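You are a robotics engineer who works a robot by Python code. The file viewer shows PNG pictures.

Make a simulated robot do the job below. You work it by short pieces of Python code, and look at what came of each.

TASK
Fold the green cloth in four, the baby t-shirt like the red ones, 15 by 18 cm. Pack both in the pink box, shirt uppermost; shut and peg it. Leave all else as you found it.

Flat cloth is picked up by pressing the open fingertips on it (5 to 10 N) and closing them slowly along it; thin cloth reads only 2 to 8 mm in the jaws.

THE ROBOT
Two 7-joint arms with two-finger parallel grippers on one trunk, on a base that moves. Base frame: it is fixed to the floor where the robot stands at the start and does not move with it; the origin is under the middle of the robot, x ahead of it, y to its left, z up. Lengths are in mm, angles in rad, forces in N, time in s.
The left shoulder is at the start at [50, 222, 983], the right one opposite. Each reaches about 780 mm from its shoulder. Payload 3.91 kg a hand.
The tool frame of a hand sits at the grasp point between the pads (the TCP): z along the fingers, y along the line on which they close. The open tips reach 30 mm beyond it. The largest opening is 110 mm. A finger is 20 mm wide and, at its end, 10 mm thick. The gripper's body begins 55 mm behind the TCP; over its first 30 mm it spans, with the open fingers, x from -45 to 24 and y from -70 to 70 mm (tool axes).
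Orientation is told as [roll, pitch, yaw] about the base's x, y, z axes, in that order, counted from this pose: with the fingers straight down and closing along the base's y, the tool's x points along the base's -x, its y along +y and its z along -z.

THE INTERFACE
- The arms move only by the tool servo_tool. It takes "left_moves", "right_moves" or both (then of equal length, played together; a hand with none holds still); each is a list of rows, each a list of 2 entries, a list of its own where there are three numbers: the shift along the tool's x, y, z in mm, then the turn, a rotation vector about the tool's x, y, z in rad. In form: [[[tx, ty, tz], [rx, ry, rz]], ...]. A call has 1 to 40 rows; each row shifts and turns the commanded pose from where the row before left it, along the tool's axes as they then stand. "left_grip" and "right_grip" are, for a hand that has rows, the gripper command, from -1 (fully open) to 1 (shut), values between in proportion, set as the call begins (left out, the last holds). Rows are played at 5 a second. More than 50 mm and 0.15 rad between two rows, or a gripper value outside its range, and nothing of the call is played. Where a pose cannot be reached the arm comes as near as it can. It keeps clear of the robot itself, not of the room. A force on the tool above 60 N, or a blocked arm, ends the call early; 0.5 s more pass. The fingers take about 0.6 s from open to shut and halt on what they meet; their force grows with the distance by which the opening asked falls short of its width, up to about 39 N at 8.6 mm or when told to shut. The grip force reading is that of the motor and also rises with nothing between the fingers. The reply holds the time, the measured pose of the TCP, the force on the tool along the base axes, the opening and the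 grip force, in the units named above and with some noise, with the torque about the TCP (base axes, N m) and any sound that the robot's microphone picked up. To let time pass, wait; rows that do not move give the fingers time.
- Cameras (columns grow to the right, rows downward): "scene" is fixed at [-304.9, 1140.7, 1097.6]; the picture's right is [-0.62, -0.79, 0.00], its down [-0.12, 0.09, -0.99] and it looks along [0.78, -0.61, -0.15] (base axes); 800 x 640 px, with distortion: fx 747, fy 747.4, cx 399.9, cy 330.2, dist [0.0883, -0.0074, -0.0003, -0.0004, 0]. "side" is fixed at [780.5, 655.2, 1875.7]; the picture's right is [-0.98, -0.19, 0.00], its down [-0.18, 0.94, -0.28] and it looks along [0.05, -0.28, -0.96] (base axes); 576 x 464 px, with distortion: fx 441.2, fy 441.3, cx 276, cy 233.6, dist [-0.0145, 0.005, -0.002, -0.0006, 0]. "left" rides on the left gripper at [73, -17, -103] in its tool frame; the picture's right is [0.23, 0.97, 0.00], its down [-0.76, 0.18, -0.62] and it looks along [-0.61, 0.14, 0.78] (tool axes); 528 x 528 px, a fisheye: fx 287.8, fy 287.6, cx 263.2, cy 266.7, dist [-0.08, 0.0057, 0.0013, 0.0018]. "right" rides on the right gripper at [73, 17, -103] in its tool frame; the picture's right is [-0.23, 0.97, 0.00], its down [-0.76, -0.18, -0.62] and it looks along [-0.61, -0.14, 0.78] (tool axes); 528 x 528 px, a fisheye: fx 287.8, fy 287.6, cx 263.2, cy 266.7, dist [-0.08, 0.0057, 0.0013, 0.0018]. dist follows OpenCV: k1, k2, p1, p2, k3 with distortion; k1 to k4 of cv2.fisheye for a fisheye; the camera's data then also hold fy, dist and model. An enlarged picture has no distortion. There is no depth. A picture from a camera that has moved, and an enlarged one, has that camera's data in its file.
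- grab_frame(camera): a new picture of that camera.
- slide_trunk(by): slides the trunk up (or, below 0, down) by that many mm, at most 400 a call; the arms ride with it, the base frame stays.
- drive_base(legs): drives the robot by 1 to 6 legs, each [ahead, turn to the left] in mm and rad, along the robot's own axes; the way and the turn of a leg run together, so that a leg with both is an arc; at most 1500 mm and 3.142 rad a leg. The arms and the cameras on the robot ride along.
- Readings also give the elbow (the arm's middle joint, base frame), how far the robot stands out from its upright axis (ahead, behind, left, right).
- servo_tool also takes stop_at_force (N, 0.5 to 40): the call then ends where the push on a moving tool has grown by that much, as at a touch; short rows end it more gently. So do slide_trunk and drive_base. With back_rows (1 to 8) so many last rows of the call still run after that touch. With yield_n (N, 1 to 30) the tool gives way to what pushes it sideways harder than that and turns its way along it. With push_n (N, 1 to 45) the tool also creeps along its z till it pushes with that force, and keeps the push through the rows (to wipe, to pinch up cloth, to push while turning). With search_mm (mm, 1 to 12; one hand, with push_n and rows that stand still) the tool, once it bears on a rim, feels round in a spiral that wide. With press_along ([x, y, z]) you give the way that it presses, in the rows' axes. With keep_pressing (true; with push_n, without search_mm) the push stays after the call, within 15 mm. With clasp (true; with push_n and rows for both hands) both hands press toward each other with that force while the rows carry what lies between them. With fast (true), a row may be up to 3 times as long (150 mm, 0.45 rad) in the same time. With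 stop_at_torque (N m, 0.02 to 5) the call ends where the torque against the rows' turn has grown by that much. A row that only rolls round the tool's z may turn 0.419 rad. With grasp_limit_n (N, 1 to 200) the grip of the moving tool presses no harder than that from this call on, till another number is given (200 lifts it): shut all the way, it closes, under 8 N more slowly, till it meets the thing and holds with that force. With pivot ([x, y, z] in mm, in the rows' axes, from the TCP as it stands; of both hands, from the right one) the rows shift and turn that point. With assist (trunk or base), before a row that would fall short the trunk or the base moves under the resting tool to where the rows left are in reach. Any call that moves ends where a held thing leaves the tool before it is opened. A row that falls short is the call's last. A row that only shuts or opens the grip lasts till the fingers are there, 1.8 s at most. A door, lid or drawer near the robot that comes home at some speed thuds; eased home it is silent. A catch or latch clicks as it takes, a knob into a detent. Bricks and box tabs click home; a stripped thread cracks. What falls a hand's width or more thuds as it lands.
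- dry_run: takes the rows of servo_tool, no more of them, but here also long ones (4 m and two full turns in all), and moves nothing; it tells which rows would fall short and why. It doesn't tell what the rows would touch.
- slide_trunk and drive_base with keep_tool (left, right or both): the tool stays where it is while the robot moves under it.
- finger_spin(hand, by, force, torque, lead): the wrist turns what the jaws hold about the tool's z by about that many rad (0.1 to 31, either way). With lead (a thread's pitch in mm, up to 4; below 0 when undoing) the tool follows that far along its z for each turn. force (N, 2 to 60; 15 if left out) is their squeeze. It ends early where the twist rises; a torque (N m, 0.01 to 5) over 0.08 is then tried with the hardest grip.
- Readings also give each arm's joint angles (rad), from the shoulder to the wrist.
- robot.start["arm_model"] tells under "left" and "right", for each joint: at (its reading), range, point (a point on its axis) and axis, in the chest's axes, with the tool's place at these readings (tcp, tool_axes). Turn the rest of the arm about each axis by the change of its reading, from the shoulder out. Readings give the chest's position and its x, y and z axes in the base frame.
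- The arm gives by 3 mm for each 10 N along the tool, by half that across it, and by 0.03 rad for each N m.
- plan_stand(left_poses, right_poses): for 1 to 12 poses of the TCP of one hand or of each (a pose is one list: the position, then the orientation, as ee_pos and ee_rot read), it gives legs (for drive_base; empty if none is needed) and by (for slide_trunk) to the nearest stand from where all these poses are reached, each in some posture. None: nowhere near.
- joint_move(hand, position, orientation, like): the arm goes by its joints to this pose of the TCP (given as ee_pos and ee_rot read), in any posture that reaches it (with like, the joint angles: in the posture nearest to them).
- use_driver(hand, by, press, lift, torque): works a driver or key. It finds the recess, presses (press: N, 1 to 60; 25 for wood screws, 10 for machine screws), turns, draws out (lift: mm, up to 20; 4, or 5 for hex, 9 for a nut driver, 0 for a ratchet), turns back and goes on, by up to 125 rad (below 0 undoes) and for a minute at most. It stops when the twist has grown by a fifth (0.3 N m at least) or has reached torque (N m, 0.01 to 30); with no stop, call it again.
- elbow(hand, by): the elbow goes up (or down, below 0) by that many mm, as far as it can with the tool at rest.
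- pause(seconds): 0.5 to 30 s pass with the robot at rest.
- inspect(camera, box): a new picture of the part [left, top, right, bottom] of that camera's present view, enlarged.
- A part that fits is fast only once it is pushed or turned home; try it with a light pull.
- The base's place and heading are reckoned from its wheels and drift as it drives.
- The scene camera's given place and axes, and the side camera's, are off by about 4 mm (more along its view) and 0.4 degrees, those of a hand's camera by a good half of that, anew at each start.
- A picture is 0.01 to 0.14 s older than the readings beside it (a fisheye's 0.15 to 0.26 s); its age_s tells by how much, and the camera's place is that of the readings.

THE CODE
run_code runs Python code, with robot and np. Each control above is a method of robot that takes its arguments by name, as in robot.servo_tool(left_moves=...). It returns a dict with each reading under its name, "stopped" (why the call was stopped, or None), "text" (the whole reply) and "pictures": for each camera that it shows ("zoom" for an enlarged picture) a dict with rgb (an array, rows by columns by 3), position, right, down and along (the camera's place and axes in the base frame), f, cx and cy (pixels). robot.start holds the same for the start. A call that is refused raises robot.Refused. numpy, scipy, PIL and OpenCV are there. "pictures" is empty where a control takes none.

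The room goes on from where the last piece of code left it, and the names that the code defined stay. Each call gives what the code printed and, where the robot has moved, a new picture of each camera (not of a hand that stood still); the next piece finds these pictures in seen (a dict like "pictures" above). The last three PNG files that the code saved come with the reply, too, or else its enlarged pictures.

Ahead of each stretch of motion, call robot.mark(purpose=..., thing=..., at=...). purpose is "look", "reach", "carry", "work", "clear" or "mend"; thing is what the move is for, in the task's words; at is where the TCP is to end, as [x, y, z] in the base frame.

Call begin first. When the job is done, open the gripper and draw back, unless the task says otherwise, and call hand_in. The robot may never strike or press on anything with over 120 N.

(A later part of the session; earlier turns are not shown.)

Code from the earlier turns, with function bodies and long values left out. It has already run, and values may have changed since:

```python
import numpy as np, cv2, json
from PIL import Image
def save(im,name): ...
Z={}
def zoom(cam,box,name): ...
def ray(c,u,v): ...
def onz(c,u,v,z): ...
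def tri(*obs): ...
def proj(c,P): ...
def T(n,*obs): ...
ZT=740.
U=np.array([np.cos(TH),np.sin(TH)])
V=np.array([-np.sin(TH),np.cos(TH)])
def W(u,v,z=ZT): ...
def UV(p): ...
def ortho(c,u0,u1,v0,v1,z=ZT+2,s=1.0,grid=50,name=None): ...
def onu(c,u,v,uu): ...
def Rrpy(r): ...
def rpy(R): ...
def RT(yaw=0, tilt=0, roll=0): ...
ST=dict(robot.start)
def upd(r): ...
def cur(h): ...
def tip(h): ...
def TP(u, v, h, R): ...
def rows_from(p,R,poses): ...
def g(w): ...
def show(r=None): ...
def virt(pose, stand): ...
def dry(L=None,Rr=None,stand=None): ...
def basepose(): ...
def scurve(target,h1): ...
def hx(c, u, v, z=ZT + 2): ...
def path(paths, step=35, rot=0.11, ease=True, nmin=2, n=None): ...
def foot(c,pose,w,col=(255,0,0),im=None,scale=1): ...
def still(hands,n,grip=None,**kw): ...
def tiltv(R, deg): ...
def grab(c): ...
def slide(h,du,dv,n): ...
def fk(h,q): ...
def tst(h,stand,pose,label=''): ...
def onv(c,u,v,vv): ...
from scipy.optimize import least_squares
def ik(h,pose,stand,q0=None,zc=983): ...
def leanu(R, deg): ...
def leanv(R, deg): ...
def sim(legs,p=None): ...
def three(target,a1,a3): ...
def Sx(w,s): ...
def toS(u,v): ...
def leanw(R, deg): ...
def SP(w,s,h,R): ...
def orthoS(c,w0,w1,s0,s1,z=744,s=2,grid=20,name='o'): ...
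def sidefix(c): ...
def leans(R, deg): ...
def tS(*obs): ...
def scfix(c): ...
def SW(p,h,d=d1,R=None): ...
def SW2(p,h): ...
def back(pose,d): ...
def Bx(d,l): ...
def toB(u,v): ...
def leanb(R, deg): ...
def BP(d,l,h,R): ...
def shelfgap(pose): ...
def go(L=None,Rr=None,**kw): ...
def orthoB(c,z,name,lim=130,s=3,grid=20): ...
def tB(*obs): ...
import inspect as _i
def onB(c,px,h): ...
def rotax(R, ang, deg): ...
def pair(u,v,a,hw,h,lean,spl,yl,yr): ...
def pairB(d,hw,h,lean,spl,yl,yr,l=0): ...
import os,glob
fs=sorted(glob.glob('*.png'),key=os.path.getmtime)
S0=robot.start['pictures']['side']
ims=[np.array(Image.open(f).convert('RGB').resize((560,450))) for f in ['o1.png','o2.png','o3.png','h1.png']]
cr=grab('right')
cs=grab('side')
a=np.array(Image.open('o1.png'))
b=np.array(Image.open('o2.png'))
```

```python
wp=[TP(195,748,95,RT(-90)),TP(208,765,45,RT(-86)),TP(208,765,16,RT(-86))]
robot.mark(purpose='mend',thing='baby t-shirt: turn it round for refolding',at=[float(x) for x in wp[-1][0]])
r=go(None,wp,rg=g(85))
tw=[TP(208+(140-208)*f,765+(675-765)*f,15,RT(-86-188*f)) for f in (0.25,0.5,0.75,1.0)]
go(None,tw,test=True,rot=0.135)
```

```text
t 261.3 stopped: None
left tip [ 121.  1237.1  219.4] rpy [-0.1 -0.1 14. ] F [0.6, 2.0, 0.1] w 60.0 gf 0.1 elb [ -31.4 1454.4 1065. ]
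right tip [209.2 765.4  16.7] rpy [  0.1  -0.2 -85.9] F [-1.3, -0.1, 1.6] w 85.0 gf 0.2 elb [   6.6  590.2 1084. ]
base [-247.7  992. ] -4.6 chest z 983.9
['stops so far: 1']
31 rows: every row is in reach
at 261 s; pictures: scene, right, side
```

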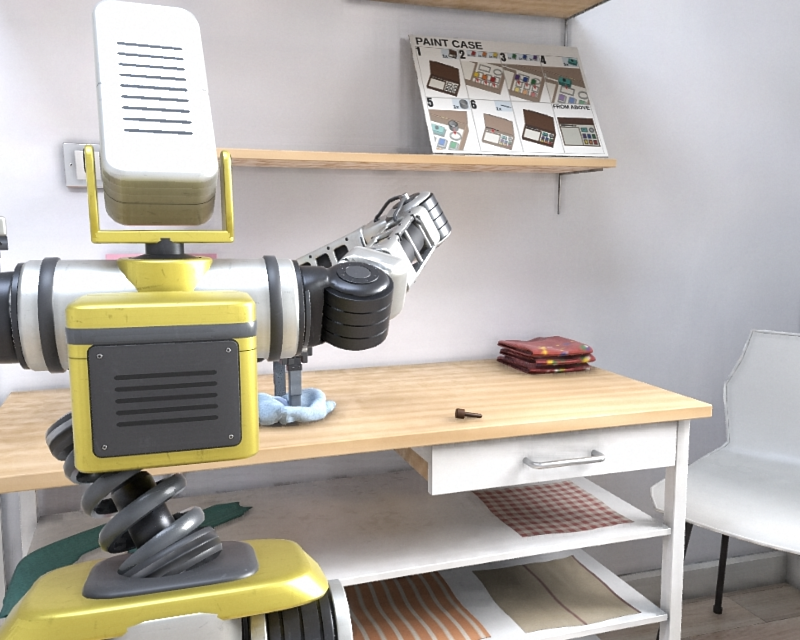

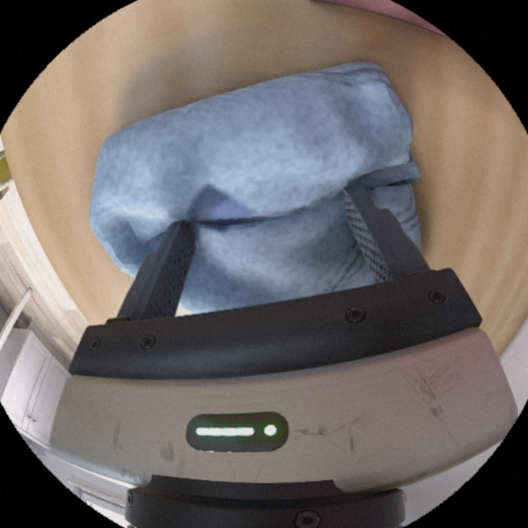

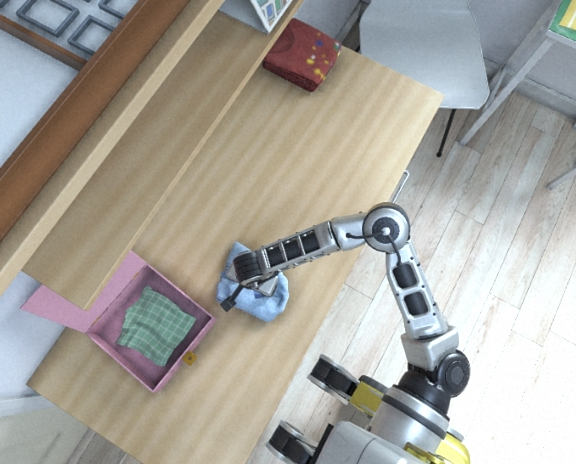

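```python
robot.mark(purpose='mend',thing='baby t-shirt: turn it round for refolding',at=[float(x) for x in tw[-1][0]])
r=go(None,tw,rot=0.135,push_n=5)
```

```text
t 267.9 stopped: None
left tip [ 120.9 1237.3  219.4] rpy [-0.2 -0.1 14. ] F [0.0, 2.2, -0.8] w 60.0 gf 0.2 elb [ -31.4 1454.4 1065. ]
right tip [139.2 675.3   9.8] rpy [ 0.1 -0.3 85.9] F [2.4, -0.6, 5.2] w 85.0 gf 0.0 elb [ -52.3  595.4 1170. ]
base [-247.8  991.9] -4.6 chest z 983.9
['stops so far: 1']
at 268 s; pictures: scene, right, side
```

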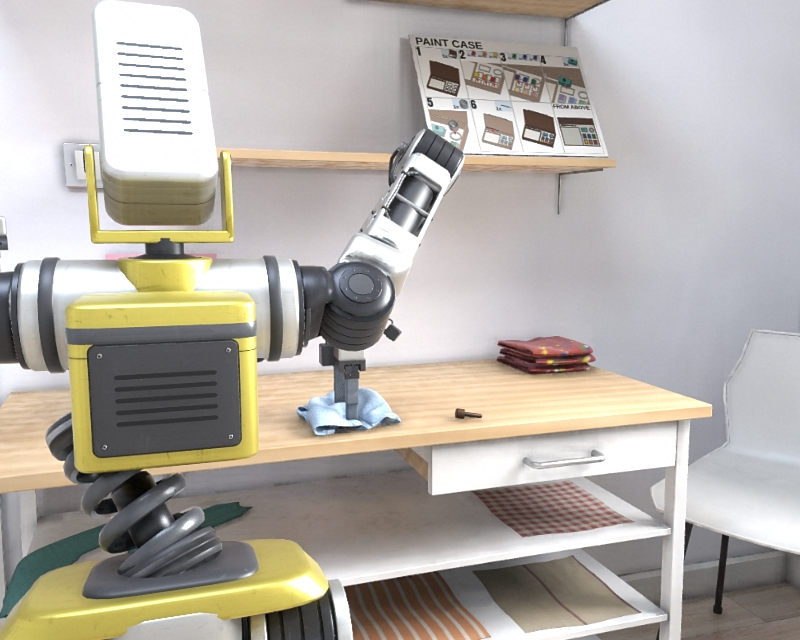

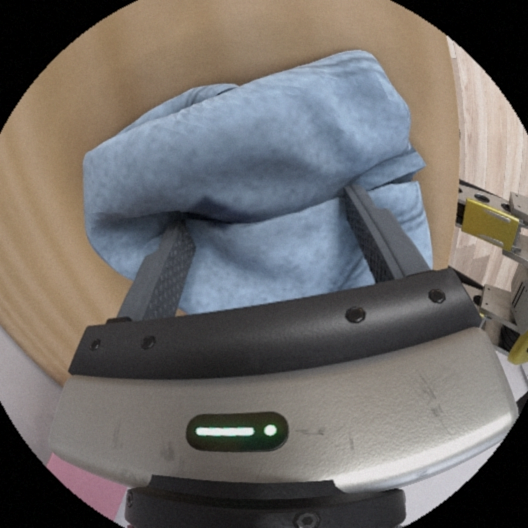

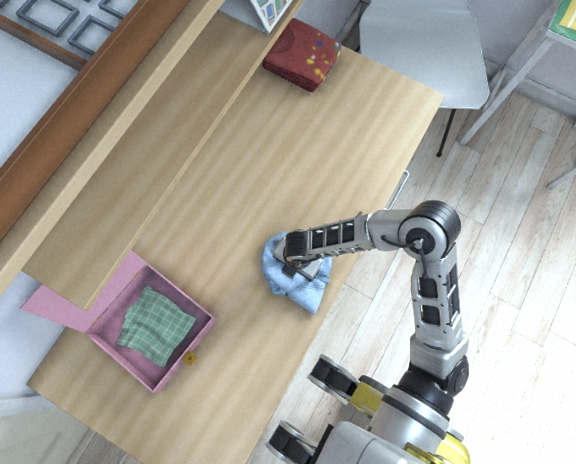

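```python
wp=[TP(139,673,70,RT(-274)),TP(135,640,140,RT(-272))]
robot.mark(purpose='clear',thing='baby t-shirt',at=[float(x) for x in wp[-1][0]])
r=go(None,wp)
zoom('scene',[290,360,410,456],'zs'); zoom('side',[240,215,350,325],'zd')
```

```text
t 269.5 stopped: None
left tip [ 121.1 1237.2  219.3] rpy [-0.1 -0.1 14. ] F [0.4, 0.6, -0.4] w 60.0 gf 0.1 elb [ -31.4 1454.4 1065. ]
right tip [134.6 640.5 138.4] rpy [-0.4  0.1 88. ] F [1.2, 0.1, 0.0] w 85.0 gf 0.0 elb [-129.9  538.1 1159. ]
base [-247.7  992. ] -4.6 chest z 984.5
['stops so far: 1']
at 270 s; pictures: scene, right, side, zs.png, zd.png
```

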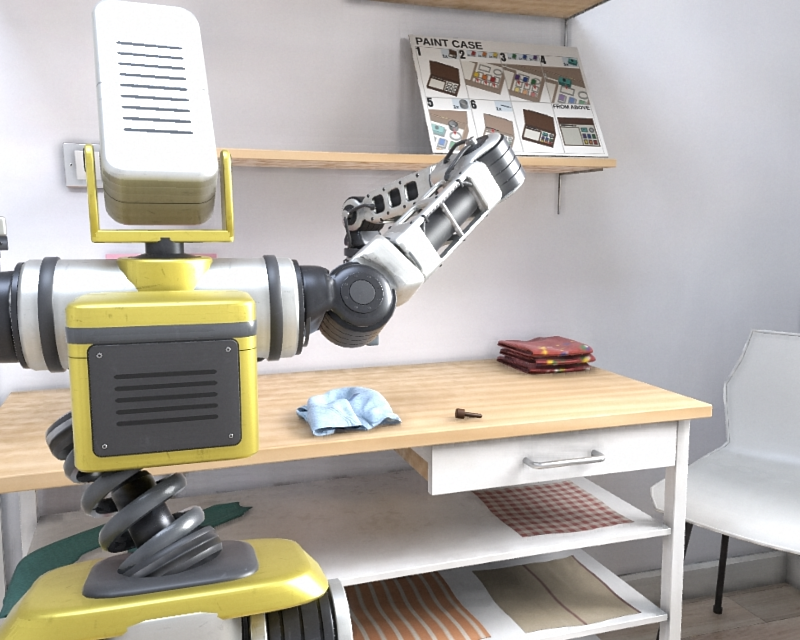

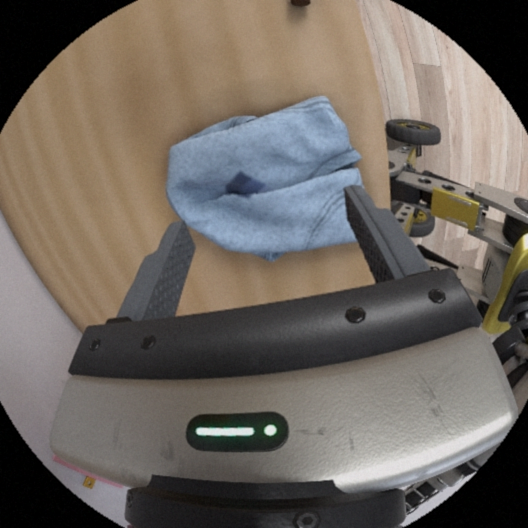

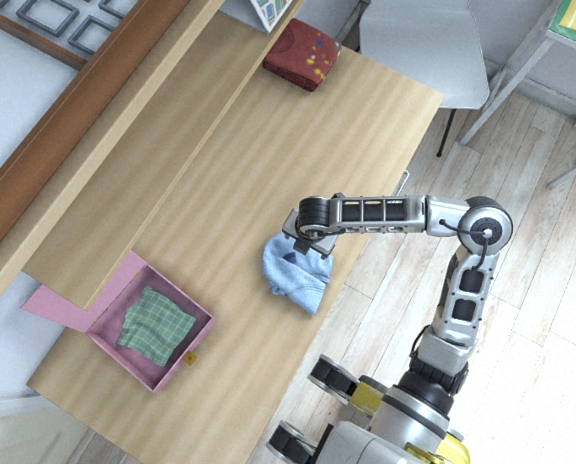

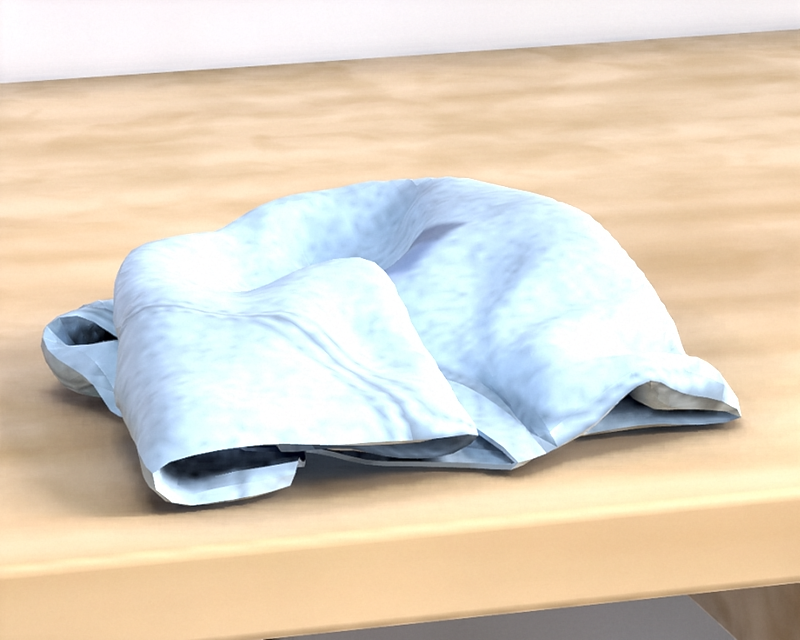

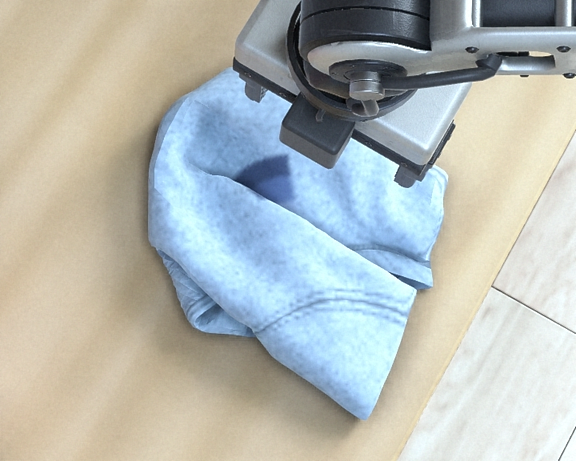

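```python
def three2(target,a1,a3,x0):
    h0=basepose()[2]
    def mk(x): return [[a1,float(np.radians(x[0]-h0))],[float(x[1]),0.],[a3,float(np.radians(target[2]-x[0]))]]
    s=least_squares(lambda x:sim(mk(x))[:2]-np.array(target[:2]),x0); return mk(s.x)
legs=three2((-350,680,0),-90,0,[75,-280]); print(legs,sim(legs))
for f in np.linspace(0,1,6):
    s_=sim([[legs[0][0]*f,legs[0][1]*f]]); print(s_.round(), round(s_[0]+266*np.cos(np.radians(s_[2]-45))))
p=cur('right')[0]; loc=np.array(ST['chest axes'])@(p-np.array(ST['chest position'])); tgt=W(-350+loc[0],680+loc[1],p[2])
robot.mark(purpose='mend',thing='baby t-shirt: stand in front of it',at=[float(x) for x in tgt])
r=robot.drive_base(legs=legs); show(r)
```

```text
[[-90, 1.5060221214867906], [-263.88692222106977, 0.0], [0, -1.4248893501137188]] [-350.  680.    0.]
[-248.  992.   -5.] -75
[-266.  991.   13.] -41
[-282.  984.   30.] -25
[-296.  973.   47.] -30
[-306.  958.   64.] -55
[-312.  941.   82.] -98
t 278.6 stopped: None
left tip [ -3.4 951.2 219.5] rpy [-0.1 -0.1 18.4] F [-0.3, 0.9, -0.6] w 60.0 gf 0.0 elb [-172.2 1155.7 1065. ]
right tip [ 55.3 357.2 138. ] rpy [-0.2  0.2 92.2] F [-0.1, -0.3, -0.3] w 85.0 gf 0.0 elb [-199.9  236.2 1160. ]
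base [-349.3  676.6] -0.3 chest z 984.5
at 279 s; pictures: scene, right, left, side
```

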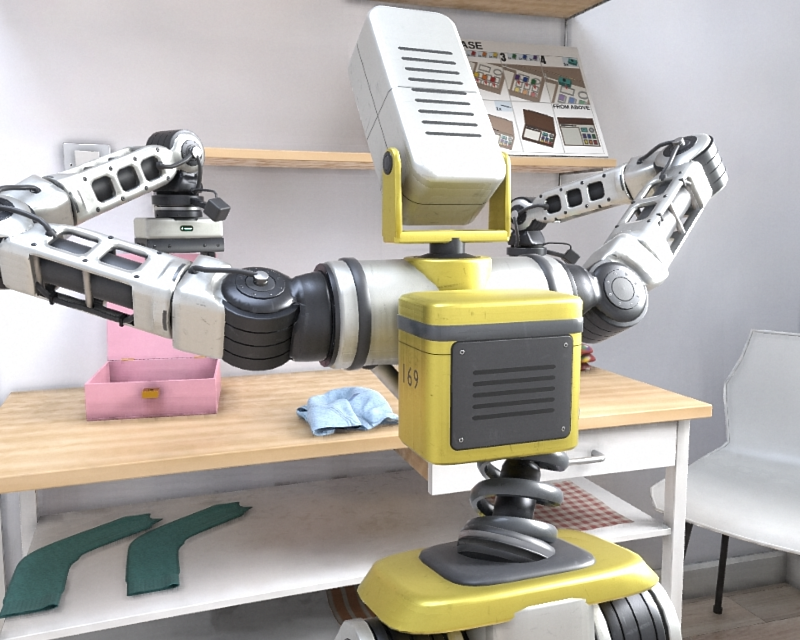

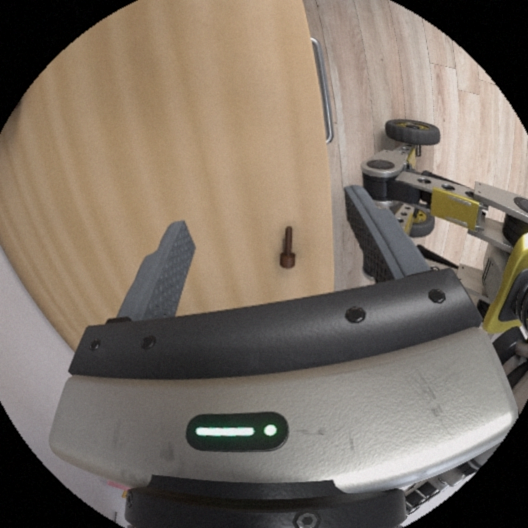

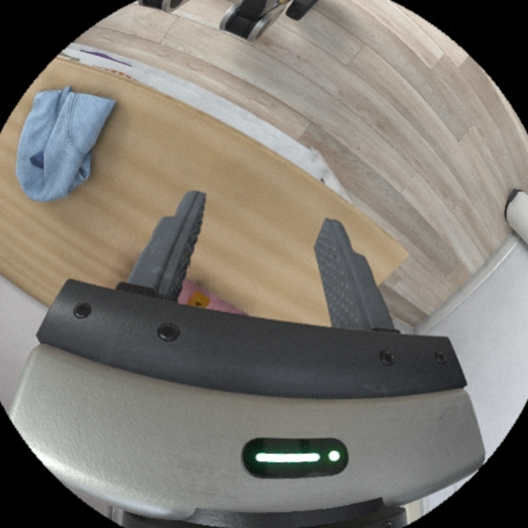

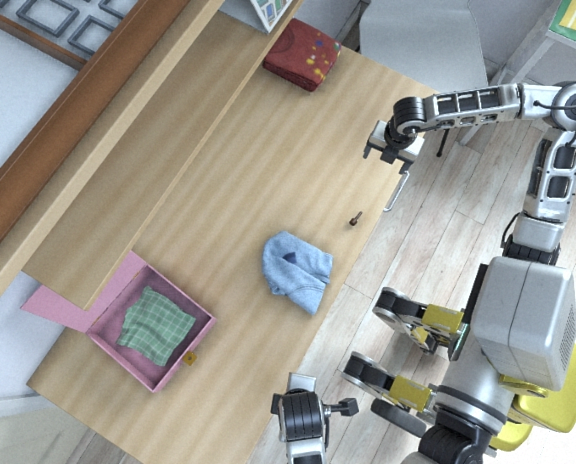

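```python
zd=zoom('side',[240,195,380,325],'zd'); zl=zoom('left',[5,70,145,210],'zl'); zr=zoom('right',[248,205,328,285],'zr')
SOFF=np.zeros(3)
ortho(zd,0,260,420,800,z=ZT+10,s=2,grid=20,name='o1'); a=np.array(Image.open('o1.png'))
ortho(zl,0,260,420,800,z=ZT+10,s=2,grid=20,name='o1'); b=np.array(Image.open('o1.png'))
ortho(zr,0,260,420,800,z=ZT+10,s=2,grid=20,name='o1'); c=np.array(Image.open('o1.png'))
b[:,520:]=c[:,520:]
save(np.vstack([a,b]),'o1.png')
for f in ('zd.png','zl.png','zr.png'): os.remove(f)
```

```text
at 279 s; pictures: o1.png
```

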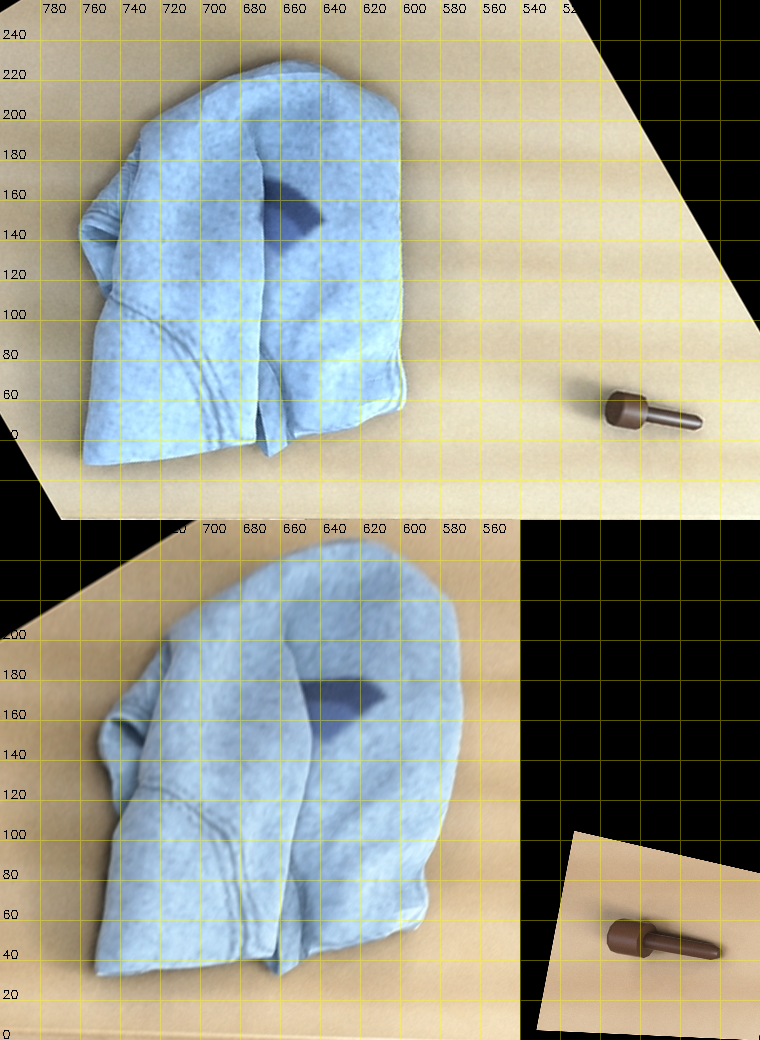

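```python
SOFF=np.r_[0*U-5*V,0]
def HL(u,v,h,a=0,spl=0,lean=0,y=90): return TP(u,v,h,rotax(rotax(RT(a+y),a+90,spl),a,lean))
def HR(u,v,h,a=0,spl=0,lean=0,y=90): return TP(u,v,h,rotax(rotax(RT(a+y),a-90,spl),a,lean))
stand=tuple(basepose())
seqL=[HL(44,745,70,5,8),HL(44,735,4,5,8),HL(90,800,200,5,15,-10),HL(110,832,345,0,20,-30),HL(-30,832,300,0,20,-25),HL(-35,832,210,0,20,-10),HL(100,832,120,0,15,0),HL(190,832,25,15,5,10)]
seqR=[HR(64,600,70,14,8),HR(64,610,4,14,8),HR(100,590,220,8,15,-10),HR(110,582,374,0,20,-30),HR(-30,582,329,0,20,-25),HR(-35,582,239,0,20,-10),HR(115,582,140,0,15,0),HR(219,582,25,-5,5,10)]
for h,seq,q in(('left',seqL,[2,0.6,-1.5,1.7,-1.3,1.6,-0.3]),('right',seqR,[2,0.6,-1.5,1.7,-1.3,1.6,2.6])):
    q=np.array(q,float)
    for s_ in seq:
        q,e=ik(h,s_,stand,q); print(h,np.round(q,2),round(e,1),np.round(fk(h,q)[2][3]))
        if s_ is seqR[0]: qR=q.copy()
```

```text
left [ 1.8  0.6 -1.6  1.9 -1.4  1.4 -0.1] 0.0 [302. 376.  47.]
left [ 1.6  0.6 -1.7  1.9 -1.5  1.3 -0.1] 0.0 [311. 366.  16.]
left [ 1.9  0.8 -1.5  1.8 -1.3  1.5 -0.4] 0.0 [259. 418.  82.]
left [ 2.1  0.8 -1.3  1.7 -1.3  1.6 -0.7] 0.0 [228. 432. 115.]
left [ 2.2  1.1 -1.2  2.2 -1.1  1.6 -0.3] 0.0 [174. 475.  99.]
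left [ 2.   1.1 -1.4  2.3 -1.1  1.5 -0.3] 0.0 [179. 483.  67.]
left [ 1.8  0.8 -1.6  1.7 -1.2  1.5 -0.6] 0.0 [260. 429.  46.]
left [ 1.6  0.5 -1.7  1.1 -1.3  1.6 -0.7] 0.0 [325. 338.  13.]
right [ 1.7  0.6 -1.6  1.8 -1.4  1.4  2.5] 0.0 [ 306. -369.   42.]
right [ 1.6  0.6 -1.7  1.8 -1.5  1.3  2.6] 0.0 [ 314. -360.   12.]
right [ 1.9  0.6 -1.4  1.7 -1.2  1.6  2.5] 0.0 [ 284. -382.   94.]
right [ 2.2  0.6 -1.3  1.6 -1.3  1.6  2.6] 0.0 [ 251. -384.  150.]
right [ 2.3  0.8 -1.2  2.1 -1.1  1.6  2.9] 0.0 [ 211. -427.  146.]
right [ 2.1  0.9 -1.4  2.2 -1.   1.5  3. ] 0.0 [ 227. -437.  108.]
right [ 1.8  0.6 -1.6  1.6 -1.2  1.5  2.6] 0.0 [ 296. -379.   65.]
right [ 1.6  0.1 -1.7  0.7 -1.3  1.6  2.2] 0.0 [ 347. -243.    9.]
at 279 s; pictures: none, as the robot has not moved
```

```python
pre=HR(66,560,125,14,8)
q,e=ik('right',pre,stand,qR); print(q,e)
robot.mark(purpose='mend',thing='baby t-shirt: reach its right shoulder',at=[float(x) for x in pre[0]])
try:
    r=robot.joint_move(hand='right',position=[float(x) for x in pre[0]],orientation=[float(x) for x in rpy(pre[1])],like=[float(x) for x in q]); show(r); print(ST['right_joint angles'])
except robot.Refused as e: print('refused',e)
```

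```text
[ 1.8  0.7 -1.6  1.8 -1.2  1.6  2.5] 0.0001062178185506709
t 283.5 stopped: None
left tip [ -3.4 951.2 219.5] rpy [-0.1 -0.1 18.4] F [0.4, 2.1, -0.3] w 60.0 gf 0.0 elb [-172.6 1156.7 1065. ]
right tip [ 66.2 559.4 125.3] rpy [  0.1  -8.1 103.7] F [-1.4, -0.7, 1.7] w 85.0 gf 0.1 elb [ -65.8  280.  1042. ]
base [-349.3  676.6] -0.3 chest z 984.9
[1.806, 0.688, -1.545, 1.799, -1.262, 1.59, 2.464]
at 283 s; pictures: scene, right, side
```

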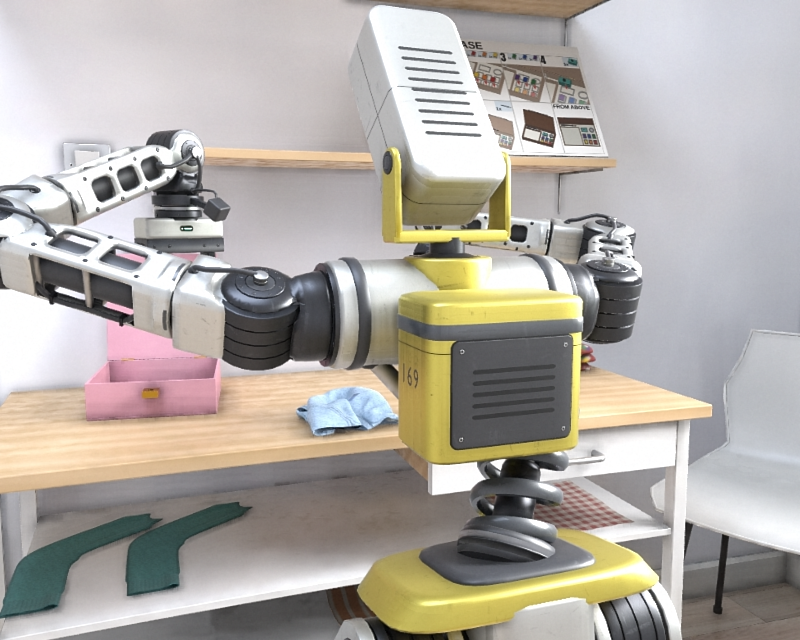

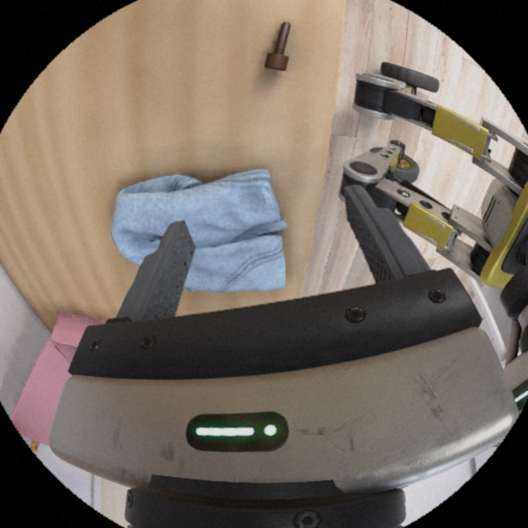

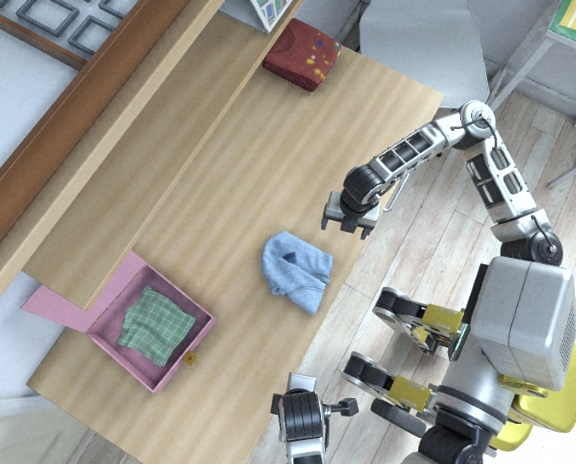

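```python
zr=zoom('right',[190,150,340,300],'zr')
gL=HL(45,736,7,5,8); gR=HR(65,611,7,14,9)
im=foot(zr,gL,38); im=foot(zr,gR,38,im=im); save(im,'zr.png')
ortho(zr,0,260,560,800,z=ZT+8,s=2.5,grid=20,name='o1')
wl=[HL(25,830,130,-15,8),HL(45,745,50,5,8),gL]; wr=[HR(66,580,95,14,9),HR(65,606,48,14,9),gR]
go(wl,wr,test=True)
```

```text
18 rows: every row is in reach
at 283 s; pictures: scene, side, zr.png, o1.png
```

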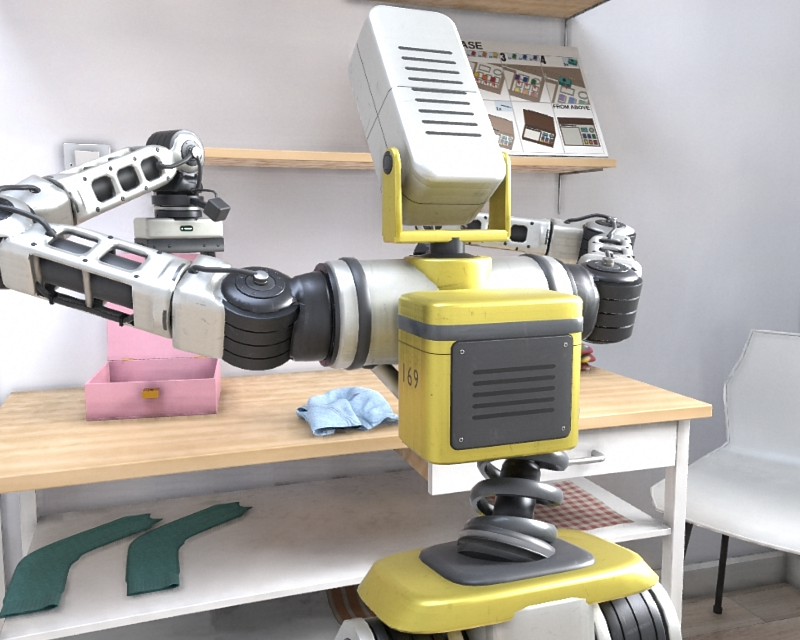

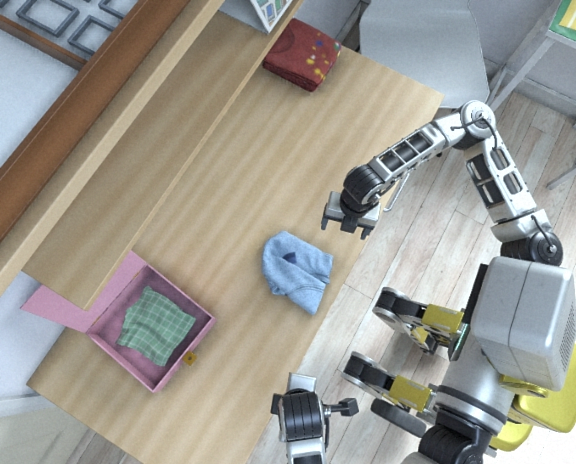

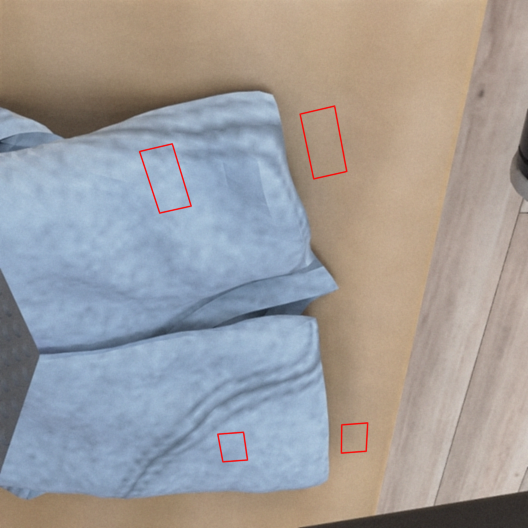

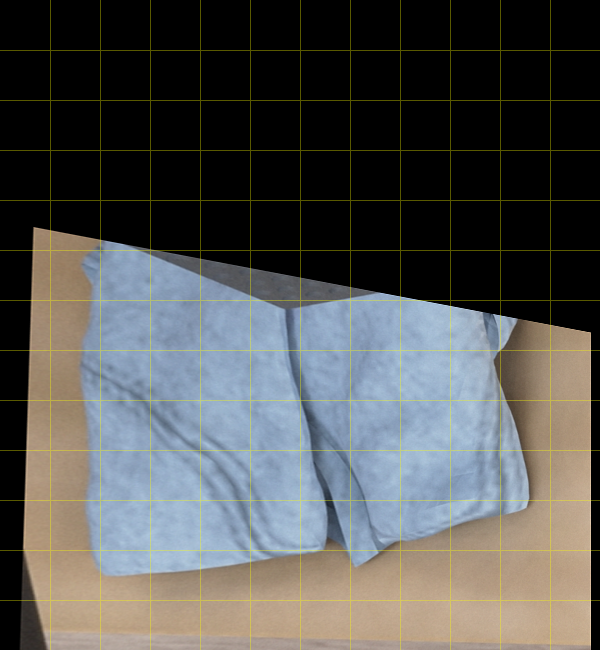

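```python
gL=HL(45,737,7,5,8); gR=HR(65,608,7,14,9)
wl=[HL(25,830,130,-15,8),HL(45,745,50,5,8),gL]; wr=[HR(66,580,95,14,9),HR(65,604,48,14,9),gR]
robot.mark(purpose='mend',thing='baby t-shirt: pinch both shoulders',at=[float(x) for x in gL[0]])
r=go(wl,wr,lg=g(38),rg=g(38))
r=still(['left','right'],2,push_n=8)
r=still(['left','right'],2,grip=1,push_n=8)
```

```text
t 287.4 stopped: None
left tip [ 44.9 736.9   6.8] rpy [ 0.1  8.1 95. ] F [1.2, 1.1, 1.3] w 38.0 gf 0.0 elb [ -39.1 1035.4 1034. ]
right tip [ 65.5 608.2   6.5] rpy [ -0.3  -8.7 104.1] F [-0.3, -1.5, -0.2] w 38.0 gf 0.0 elb [-40.5 310.8 989. ]
base [-349.3  676.6] -0.3 chest z 984.8
['stops so far: 1']
t 288.3 stopped: None
left tip [ 44.8 736.9   5.2] rpy [-0.1  8.1 95. ] F [1.9, 1.6, 3.6] w 38.0 gf 0.3 elb [ -39.1 1035.4 1033. ]
right tip [ 65.5 608.5   4.8] rpy [ -0.9  -8.6 104.2] F [-1.3, -2.7, 10.7] w 38.0 gf 0.0 elb [-40.5 310.8 988. ]
base [-349.3  676.5] -0.3 chest z 985.0
['stops so far: 1']
t 290.1 stopped: None
left tip [ 45.5 735.9   4.7] rpy [-0.2  8.  95. ] F [2.8, 2.2, 7.4] w 2.9 gf 39.2 elb [ -38.4 1033.5 1033. ]
right tip [ 65.4 608.9   5.2] rpy [ -0.3  -8.8 104.2] F [-0.5, -1.1, 9.5] w 3.5 gf 31.8 elb [-39.5 311.2 988. ]
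base [-349.3  676.6] -0.3 chest z 984.8
['stops so far: 1']
at 290 s; pictures: scene, right, left, side
```

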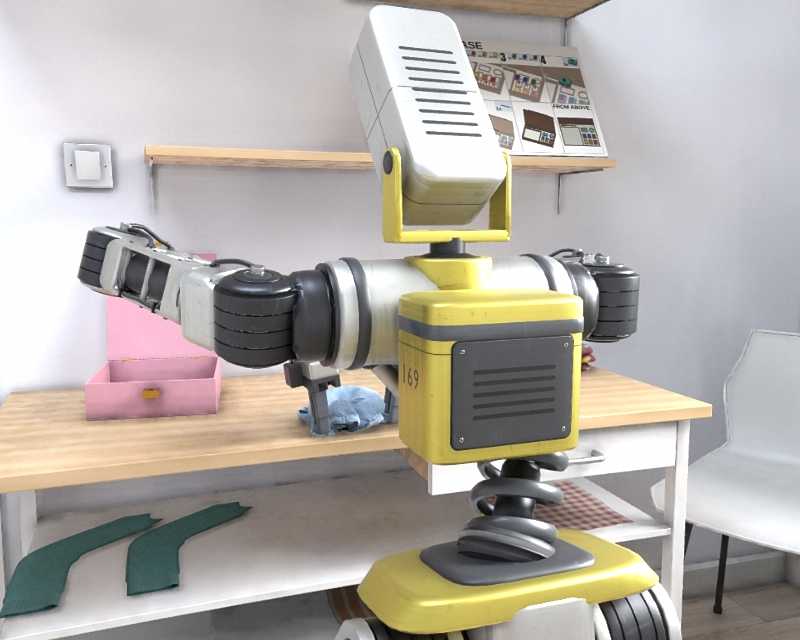

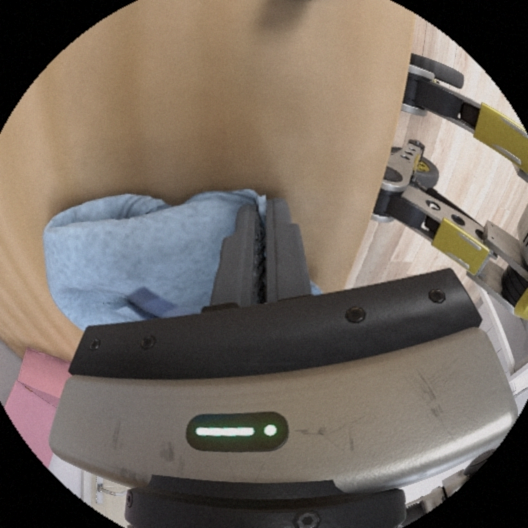

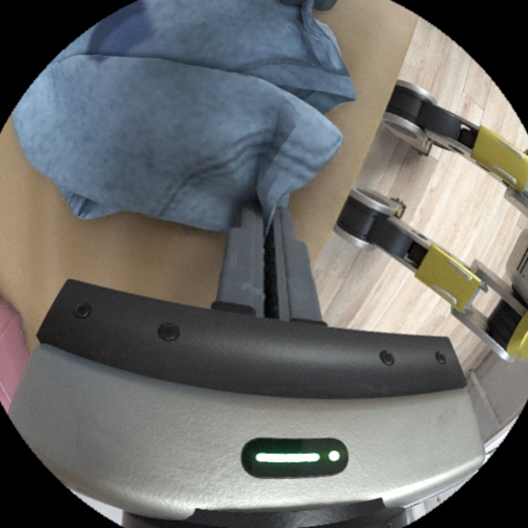

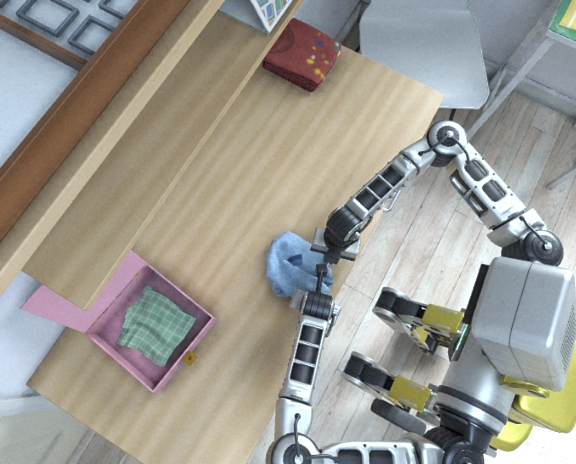

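```python
wl=[HL(62,752,70,5,10,-3),HL(95,795,200,3,16,-14),HL(95,822,365,0,20,-30)]
wr=[HR(78,603,78,13,10,-3),HR(100,594,222,10,16,-14),HR(95,592,392,6,20,-30)]
robot.mark(purpose='mend',thing='baby t-shirt: hang it open by the shoulders',at=[float(x) for x in wl[-1][0]])
r=go(wl,wr,step=32)
```

```text
t 293.8 stopped: None
left tip [ 95.4 822.2 361.3] rpy [-31.2  17.   79.9] F [2.3, 0.2, -3.2] w 2.9 gf 39.3 elb [-137.7 1104.1 1128. ]
right tip [ 96.  591.8 388.2] rpy [-31.4 -17.1 106.2] F [1.3, -1.5, -0.3] w 3.2 gf 31.0 elb [ -95.1  297.4 1133. ]
base [-349.3  676.6] -0.3 chest z 985.2
['stops so far: 1']
at 294 s; pictures: scene, right, left, side
```

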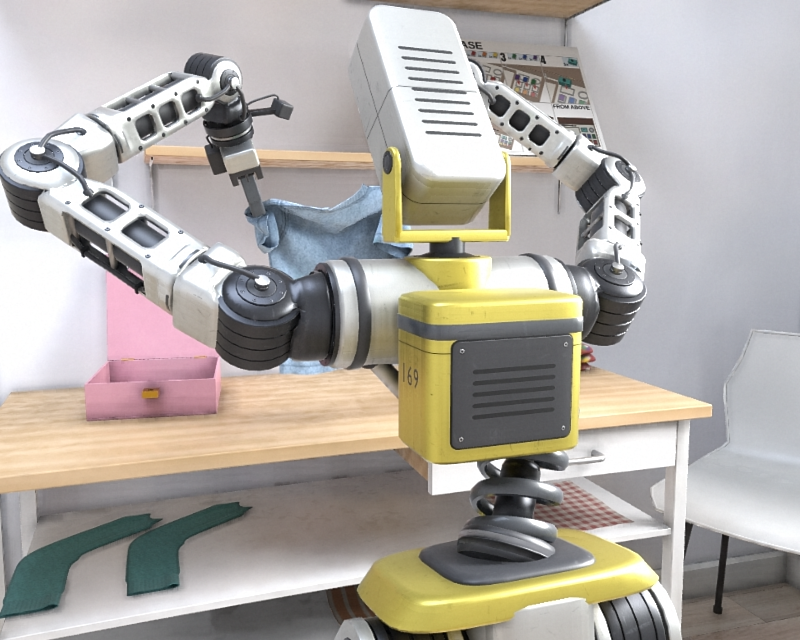

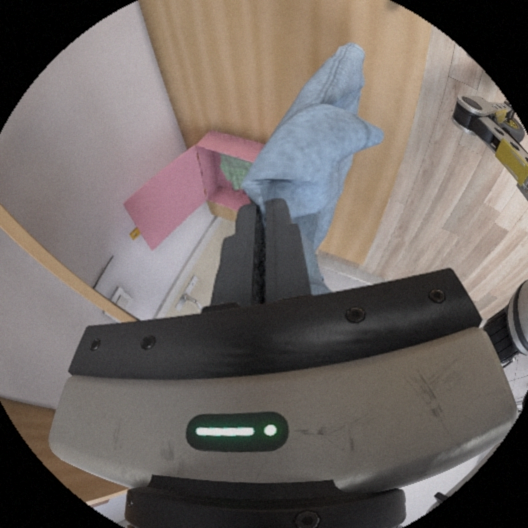

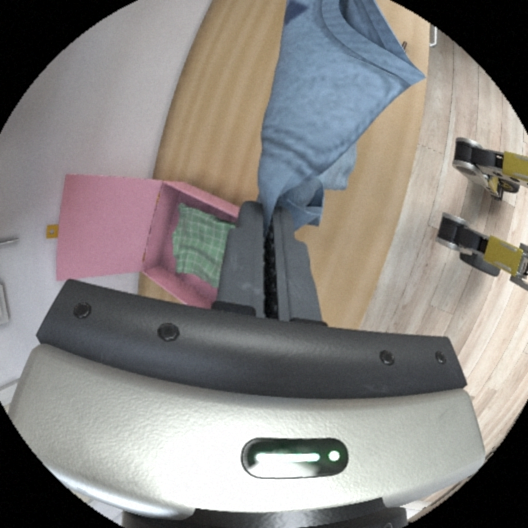

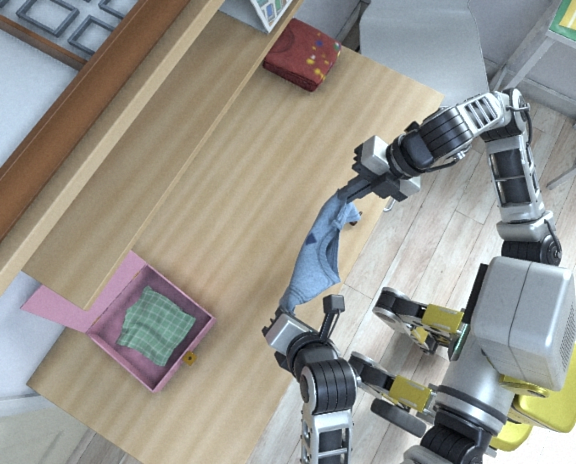

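```python
zoom('scene',[225,170,425,400],'zs'); zoom('side',[255,170,395,330],'zd'); zoom('right',[220,20,420,260],'zr')
```

```text
at 295 s; pictures: zs.png, zd.png, zr.png
```

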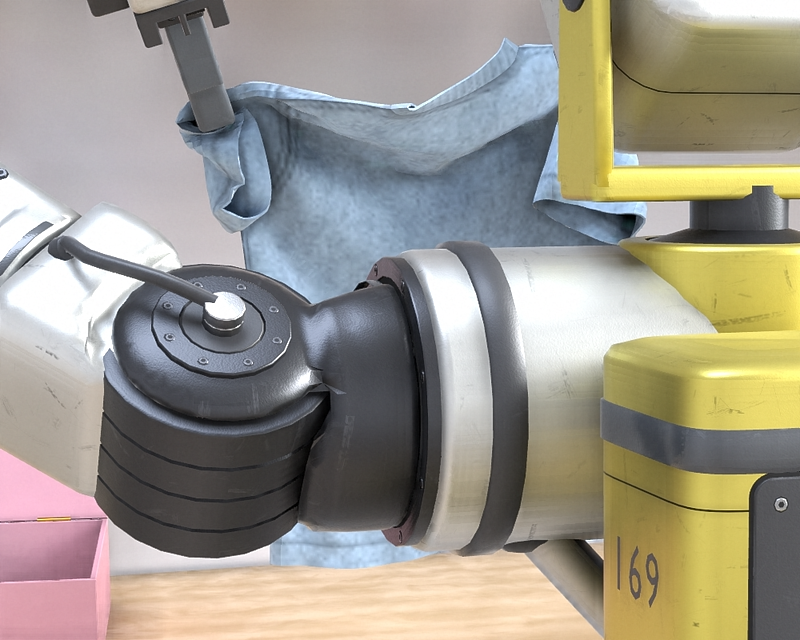

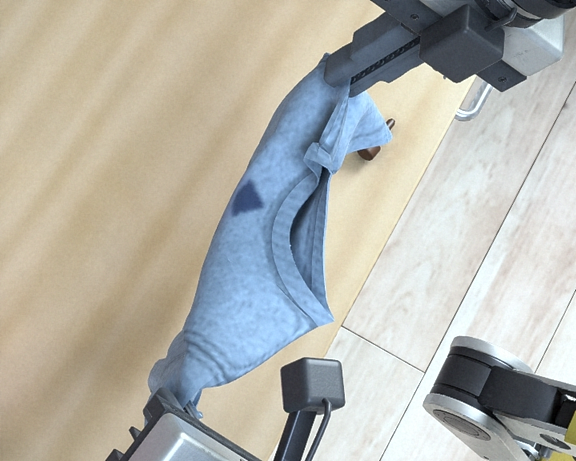

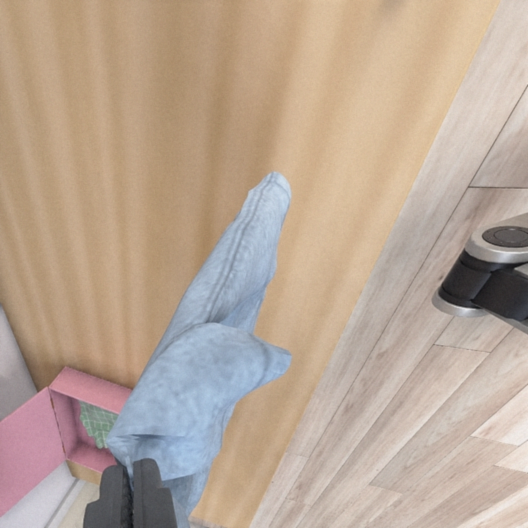

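```python
wl=[HL(-5,826,345,0,20,-22),HL(-42,828,270,0,20,-10),HL(-45,828,165,0,20,0)]
wr=[HR(-5,588,372,8,20,-22),HR(-42,586,297,10,20,-10),HR(-45,586,192,10,20,0)]
robot.mark(purpose='mend',thing='baby t-shirt: lay it flat again',at=[float(x) for x in wl[-1][0]])
r=go(wl,wr,step=32)
robot.mark(purpose='mend',thing='baby t-shirt: lay it flat again',at=[float(x) for x in HL(98,828,165,0,20,0)[0]])
r=robot.drive_base(legs=[[143,0.005]]); show(r)
```

```text
t 298.2 stopped: None
left tip [-44.4 826.8 164.4] rpy [-0.1 20.2 89.9] F [1.0, 0.2, -0.1] w 2.9 gf 38.8 elb [-167.5 1157.3 1053. ]
right tip [-45.6 586.2 192.3] rpy [  0.  -20.2 100.2] F [-0.3, -0.7, 1.3] w 3.2 gf 30.8 elb [-102.2  244.3 1055. ]
base [-349.3  676.6] -0.3 chest z 984.6
['stops so far: 1']
t 303.4 stopped: stopped in leg 1: the robot was blocked (the scanner: something stands in the base's way); the commanded pose is now the measured one
left tip [ 59.  828.  164.5] rpy [-0.1 20.2 90.1] F [1.3, -0.4, -0.8] w 2.9 gf 39.6 elb [ -65.4 1158.5 1053. ]
right tip [ 58.6 587.5 192.2] rpy [  0.  -20.2 100.4] F [0.2, -2.0, 0.0] w 3.2 gf 30.8 elb [   3.1  245.4 1055. ]
base [-242.7  675.3] 0.1 chest z 984.6
at 303 s; pictures: scene, right, left, side
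```

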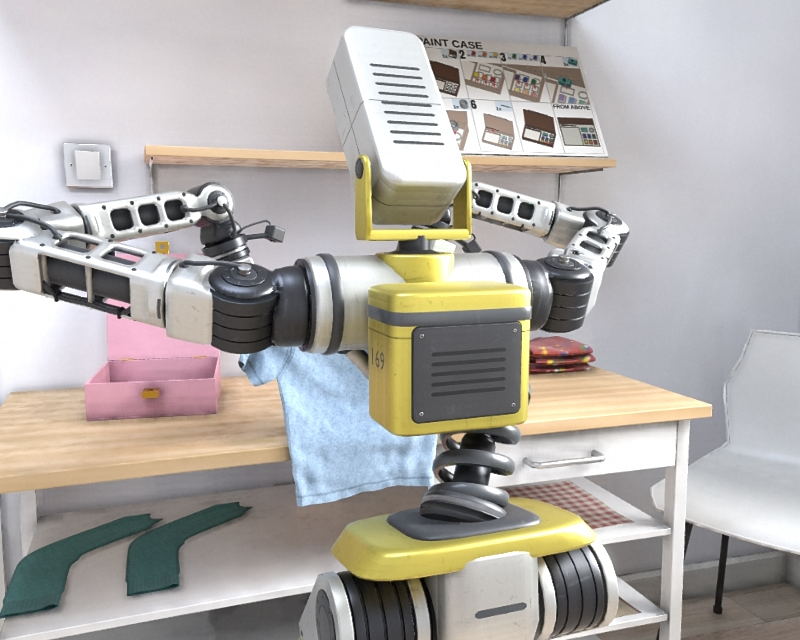

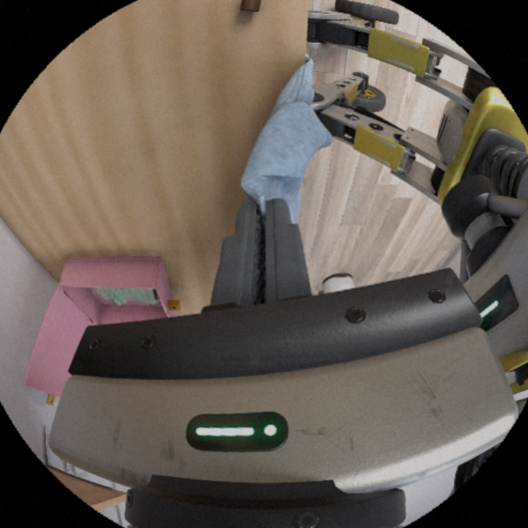

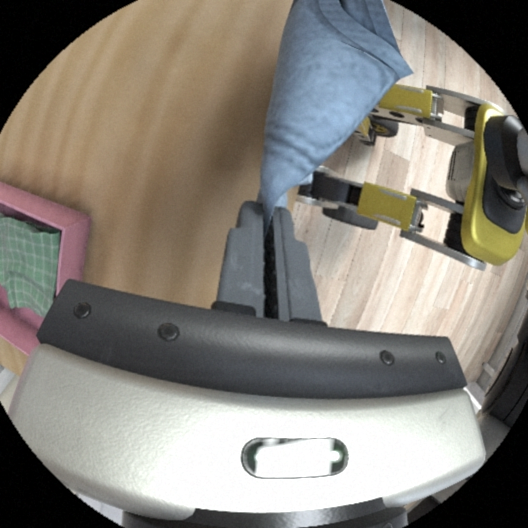

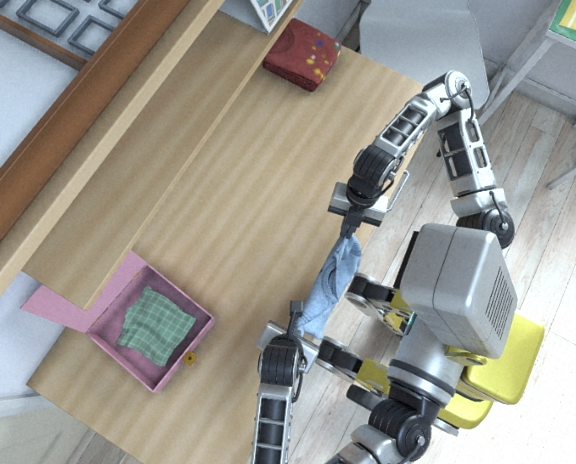

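```python
sc=seen['scene']
def onU(c,px,u):
    o,d=ray(c,*px); a=UV(o); b=UV(o+d*1000); t=(u-a[0])/(b[0]-a[0]); return np.round(a+t*(b-a)-[0,0,ZT],1)
for px in[(297,505),(433,483),(289,447),(437,436)]: print(px,onU(sc,px,-8),onU(sc,px,0))
for lean,ul in[(8,325),(4,325),(0,325),(0,320),(-4,325)]:
    wl=[HL(150,828,120,4,16,3),HL(250,827,55,12,9,lean),HL(ul-15,826,22,18,4,lean),HL(ul,826,10,20,3,lean)]
    wr=[HR(165,586,140,5,16,3),HR(275,586,62,-4,9,lean),HR(ul+14,586,22,-12,4,lean),HR(ul+29,586,10,-15,3,lean)]
    print(lean,ul); go(wl,wr,test=True,step=28)
```

```text
(297, 505) [ -8.  793.4 -93.2] [  0.  791.8 -96.4]
(433, 483) [ -8.  562.  -85.5] [  0.  558.8 -88.7]
(289, 447) [ -8.  804.4   2.5] [  0.  802.9  -0.1]
(437, 436) [ -8.  555.3  -4.8] [  0.  552.   -7.3]
8 325
16 rows: every row is in reach
4 325
16 rows: every row is in reach
0 325
16 rows: every row is in reach
0 320
16 rows: every row is in reach
-4 325
16 rows: every row is in reach
at 303 s; pictures: scene, side
```

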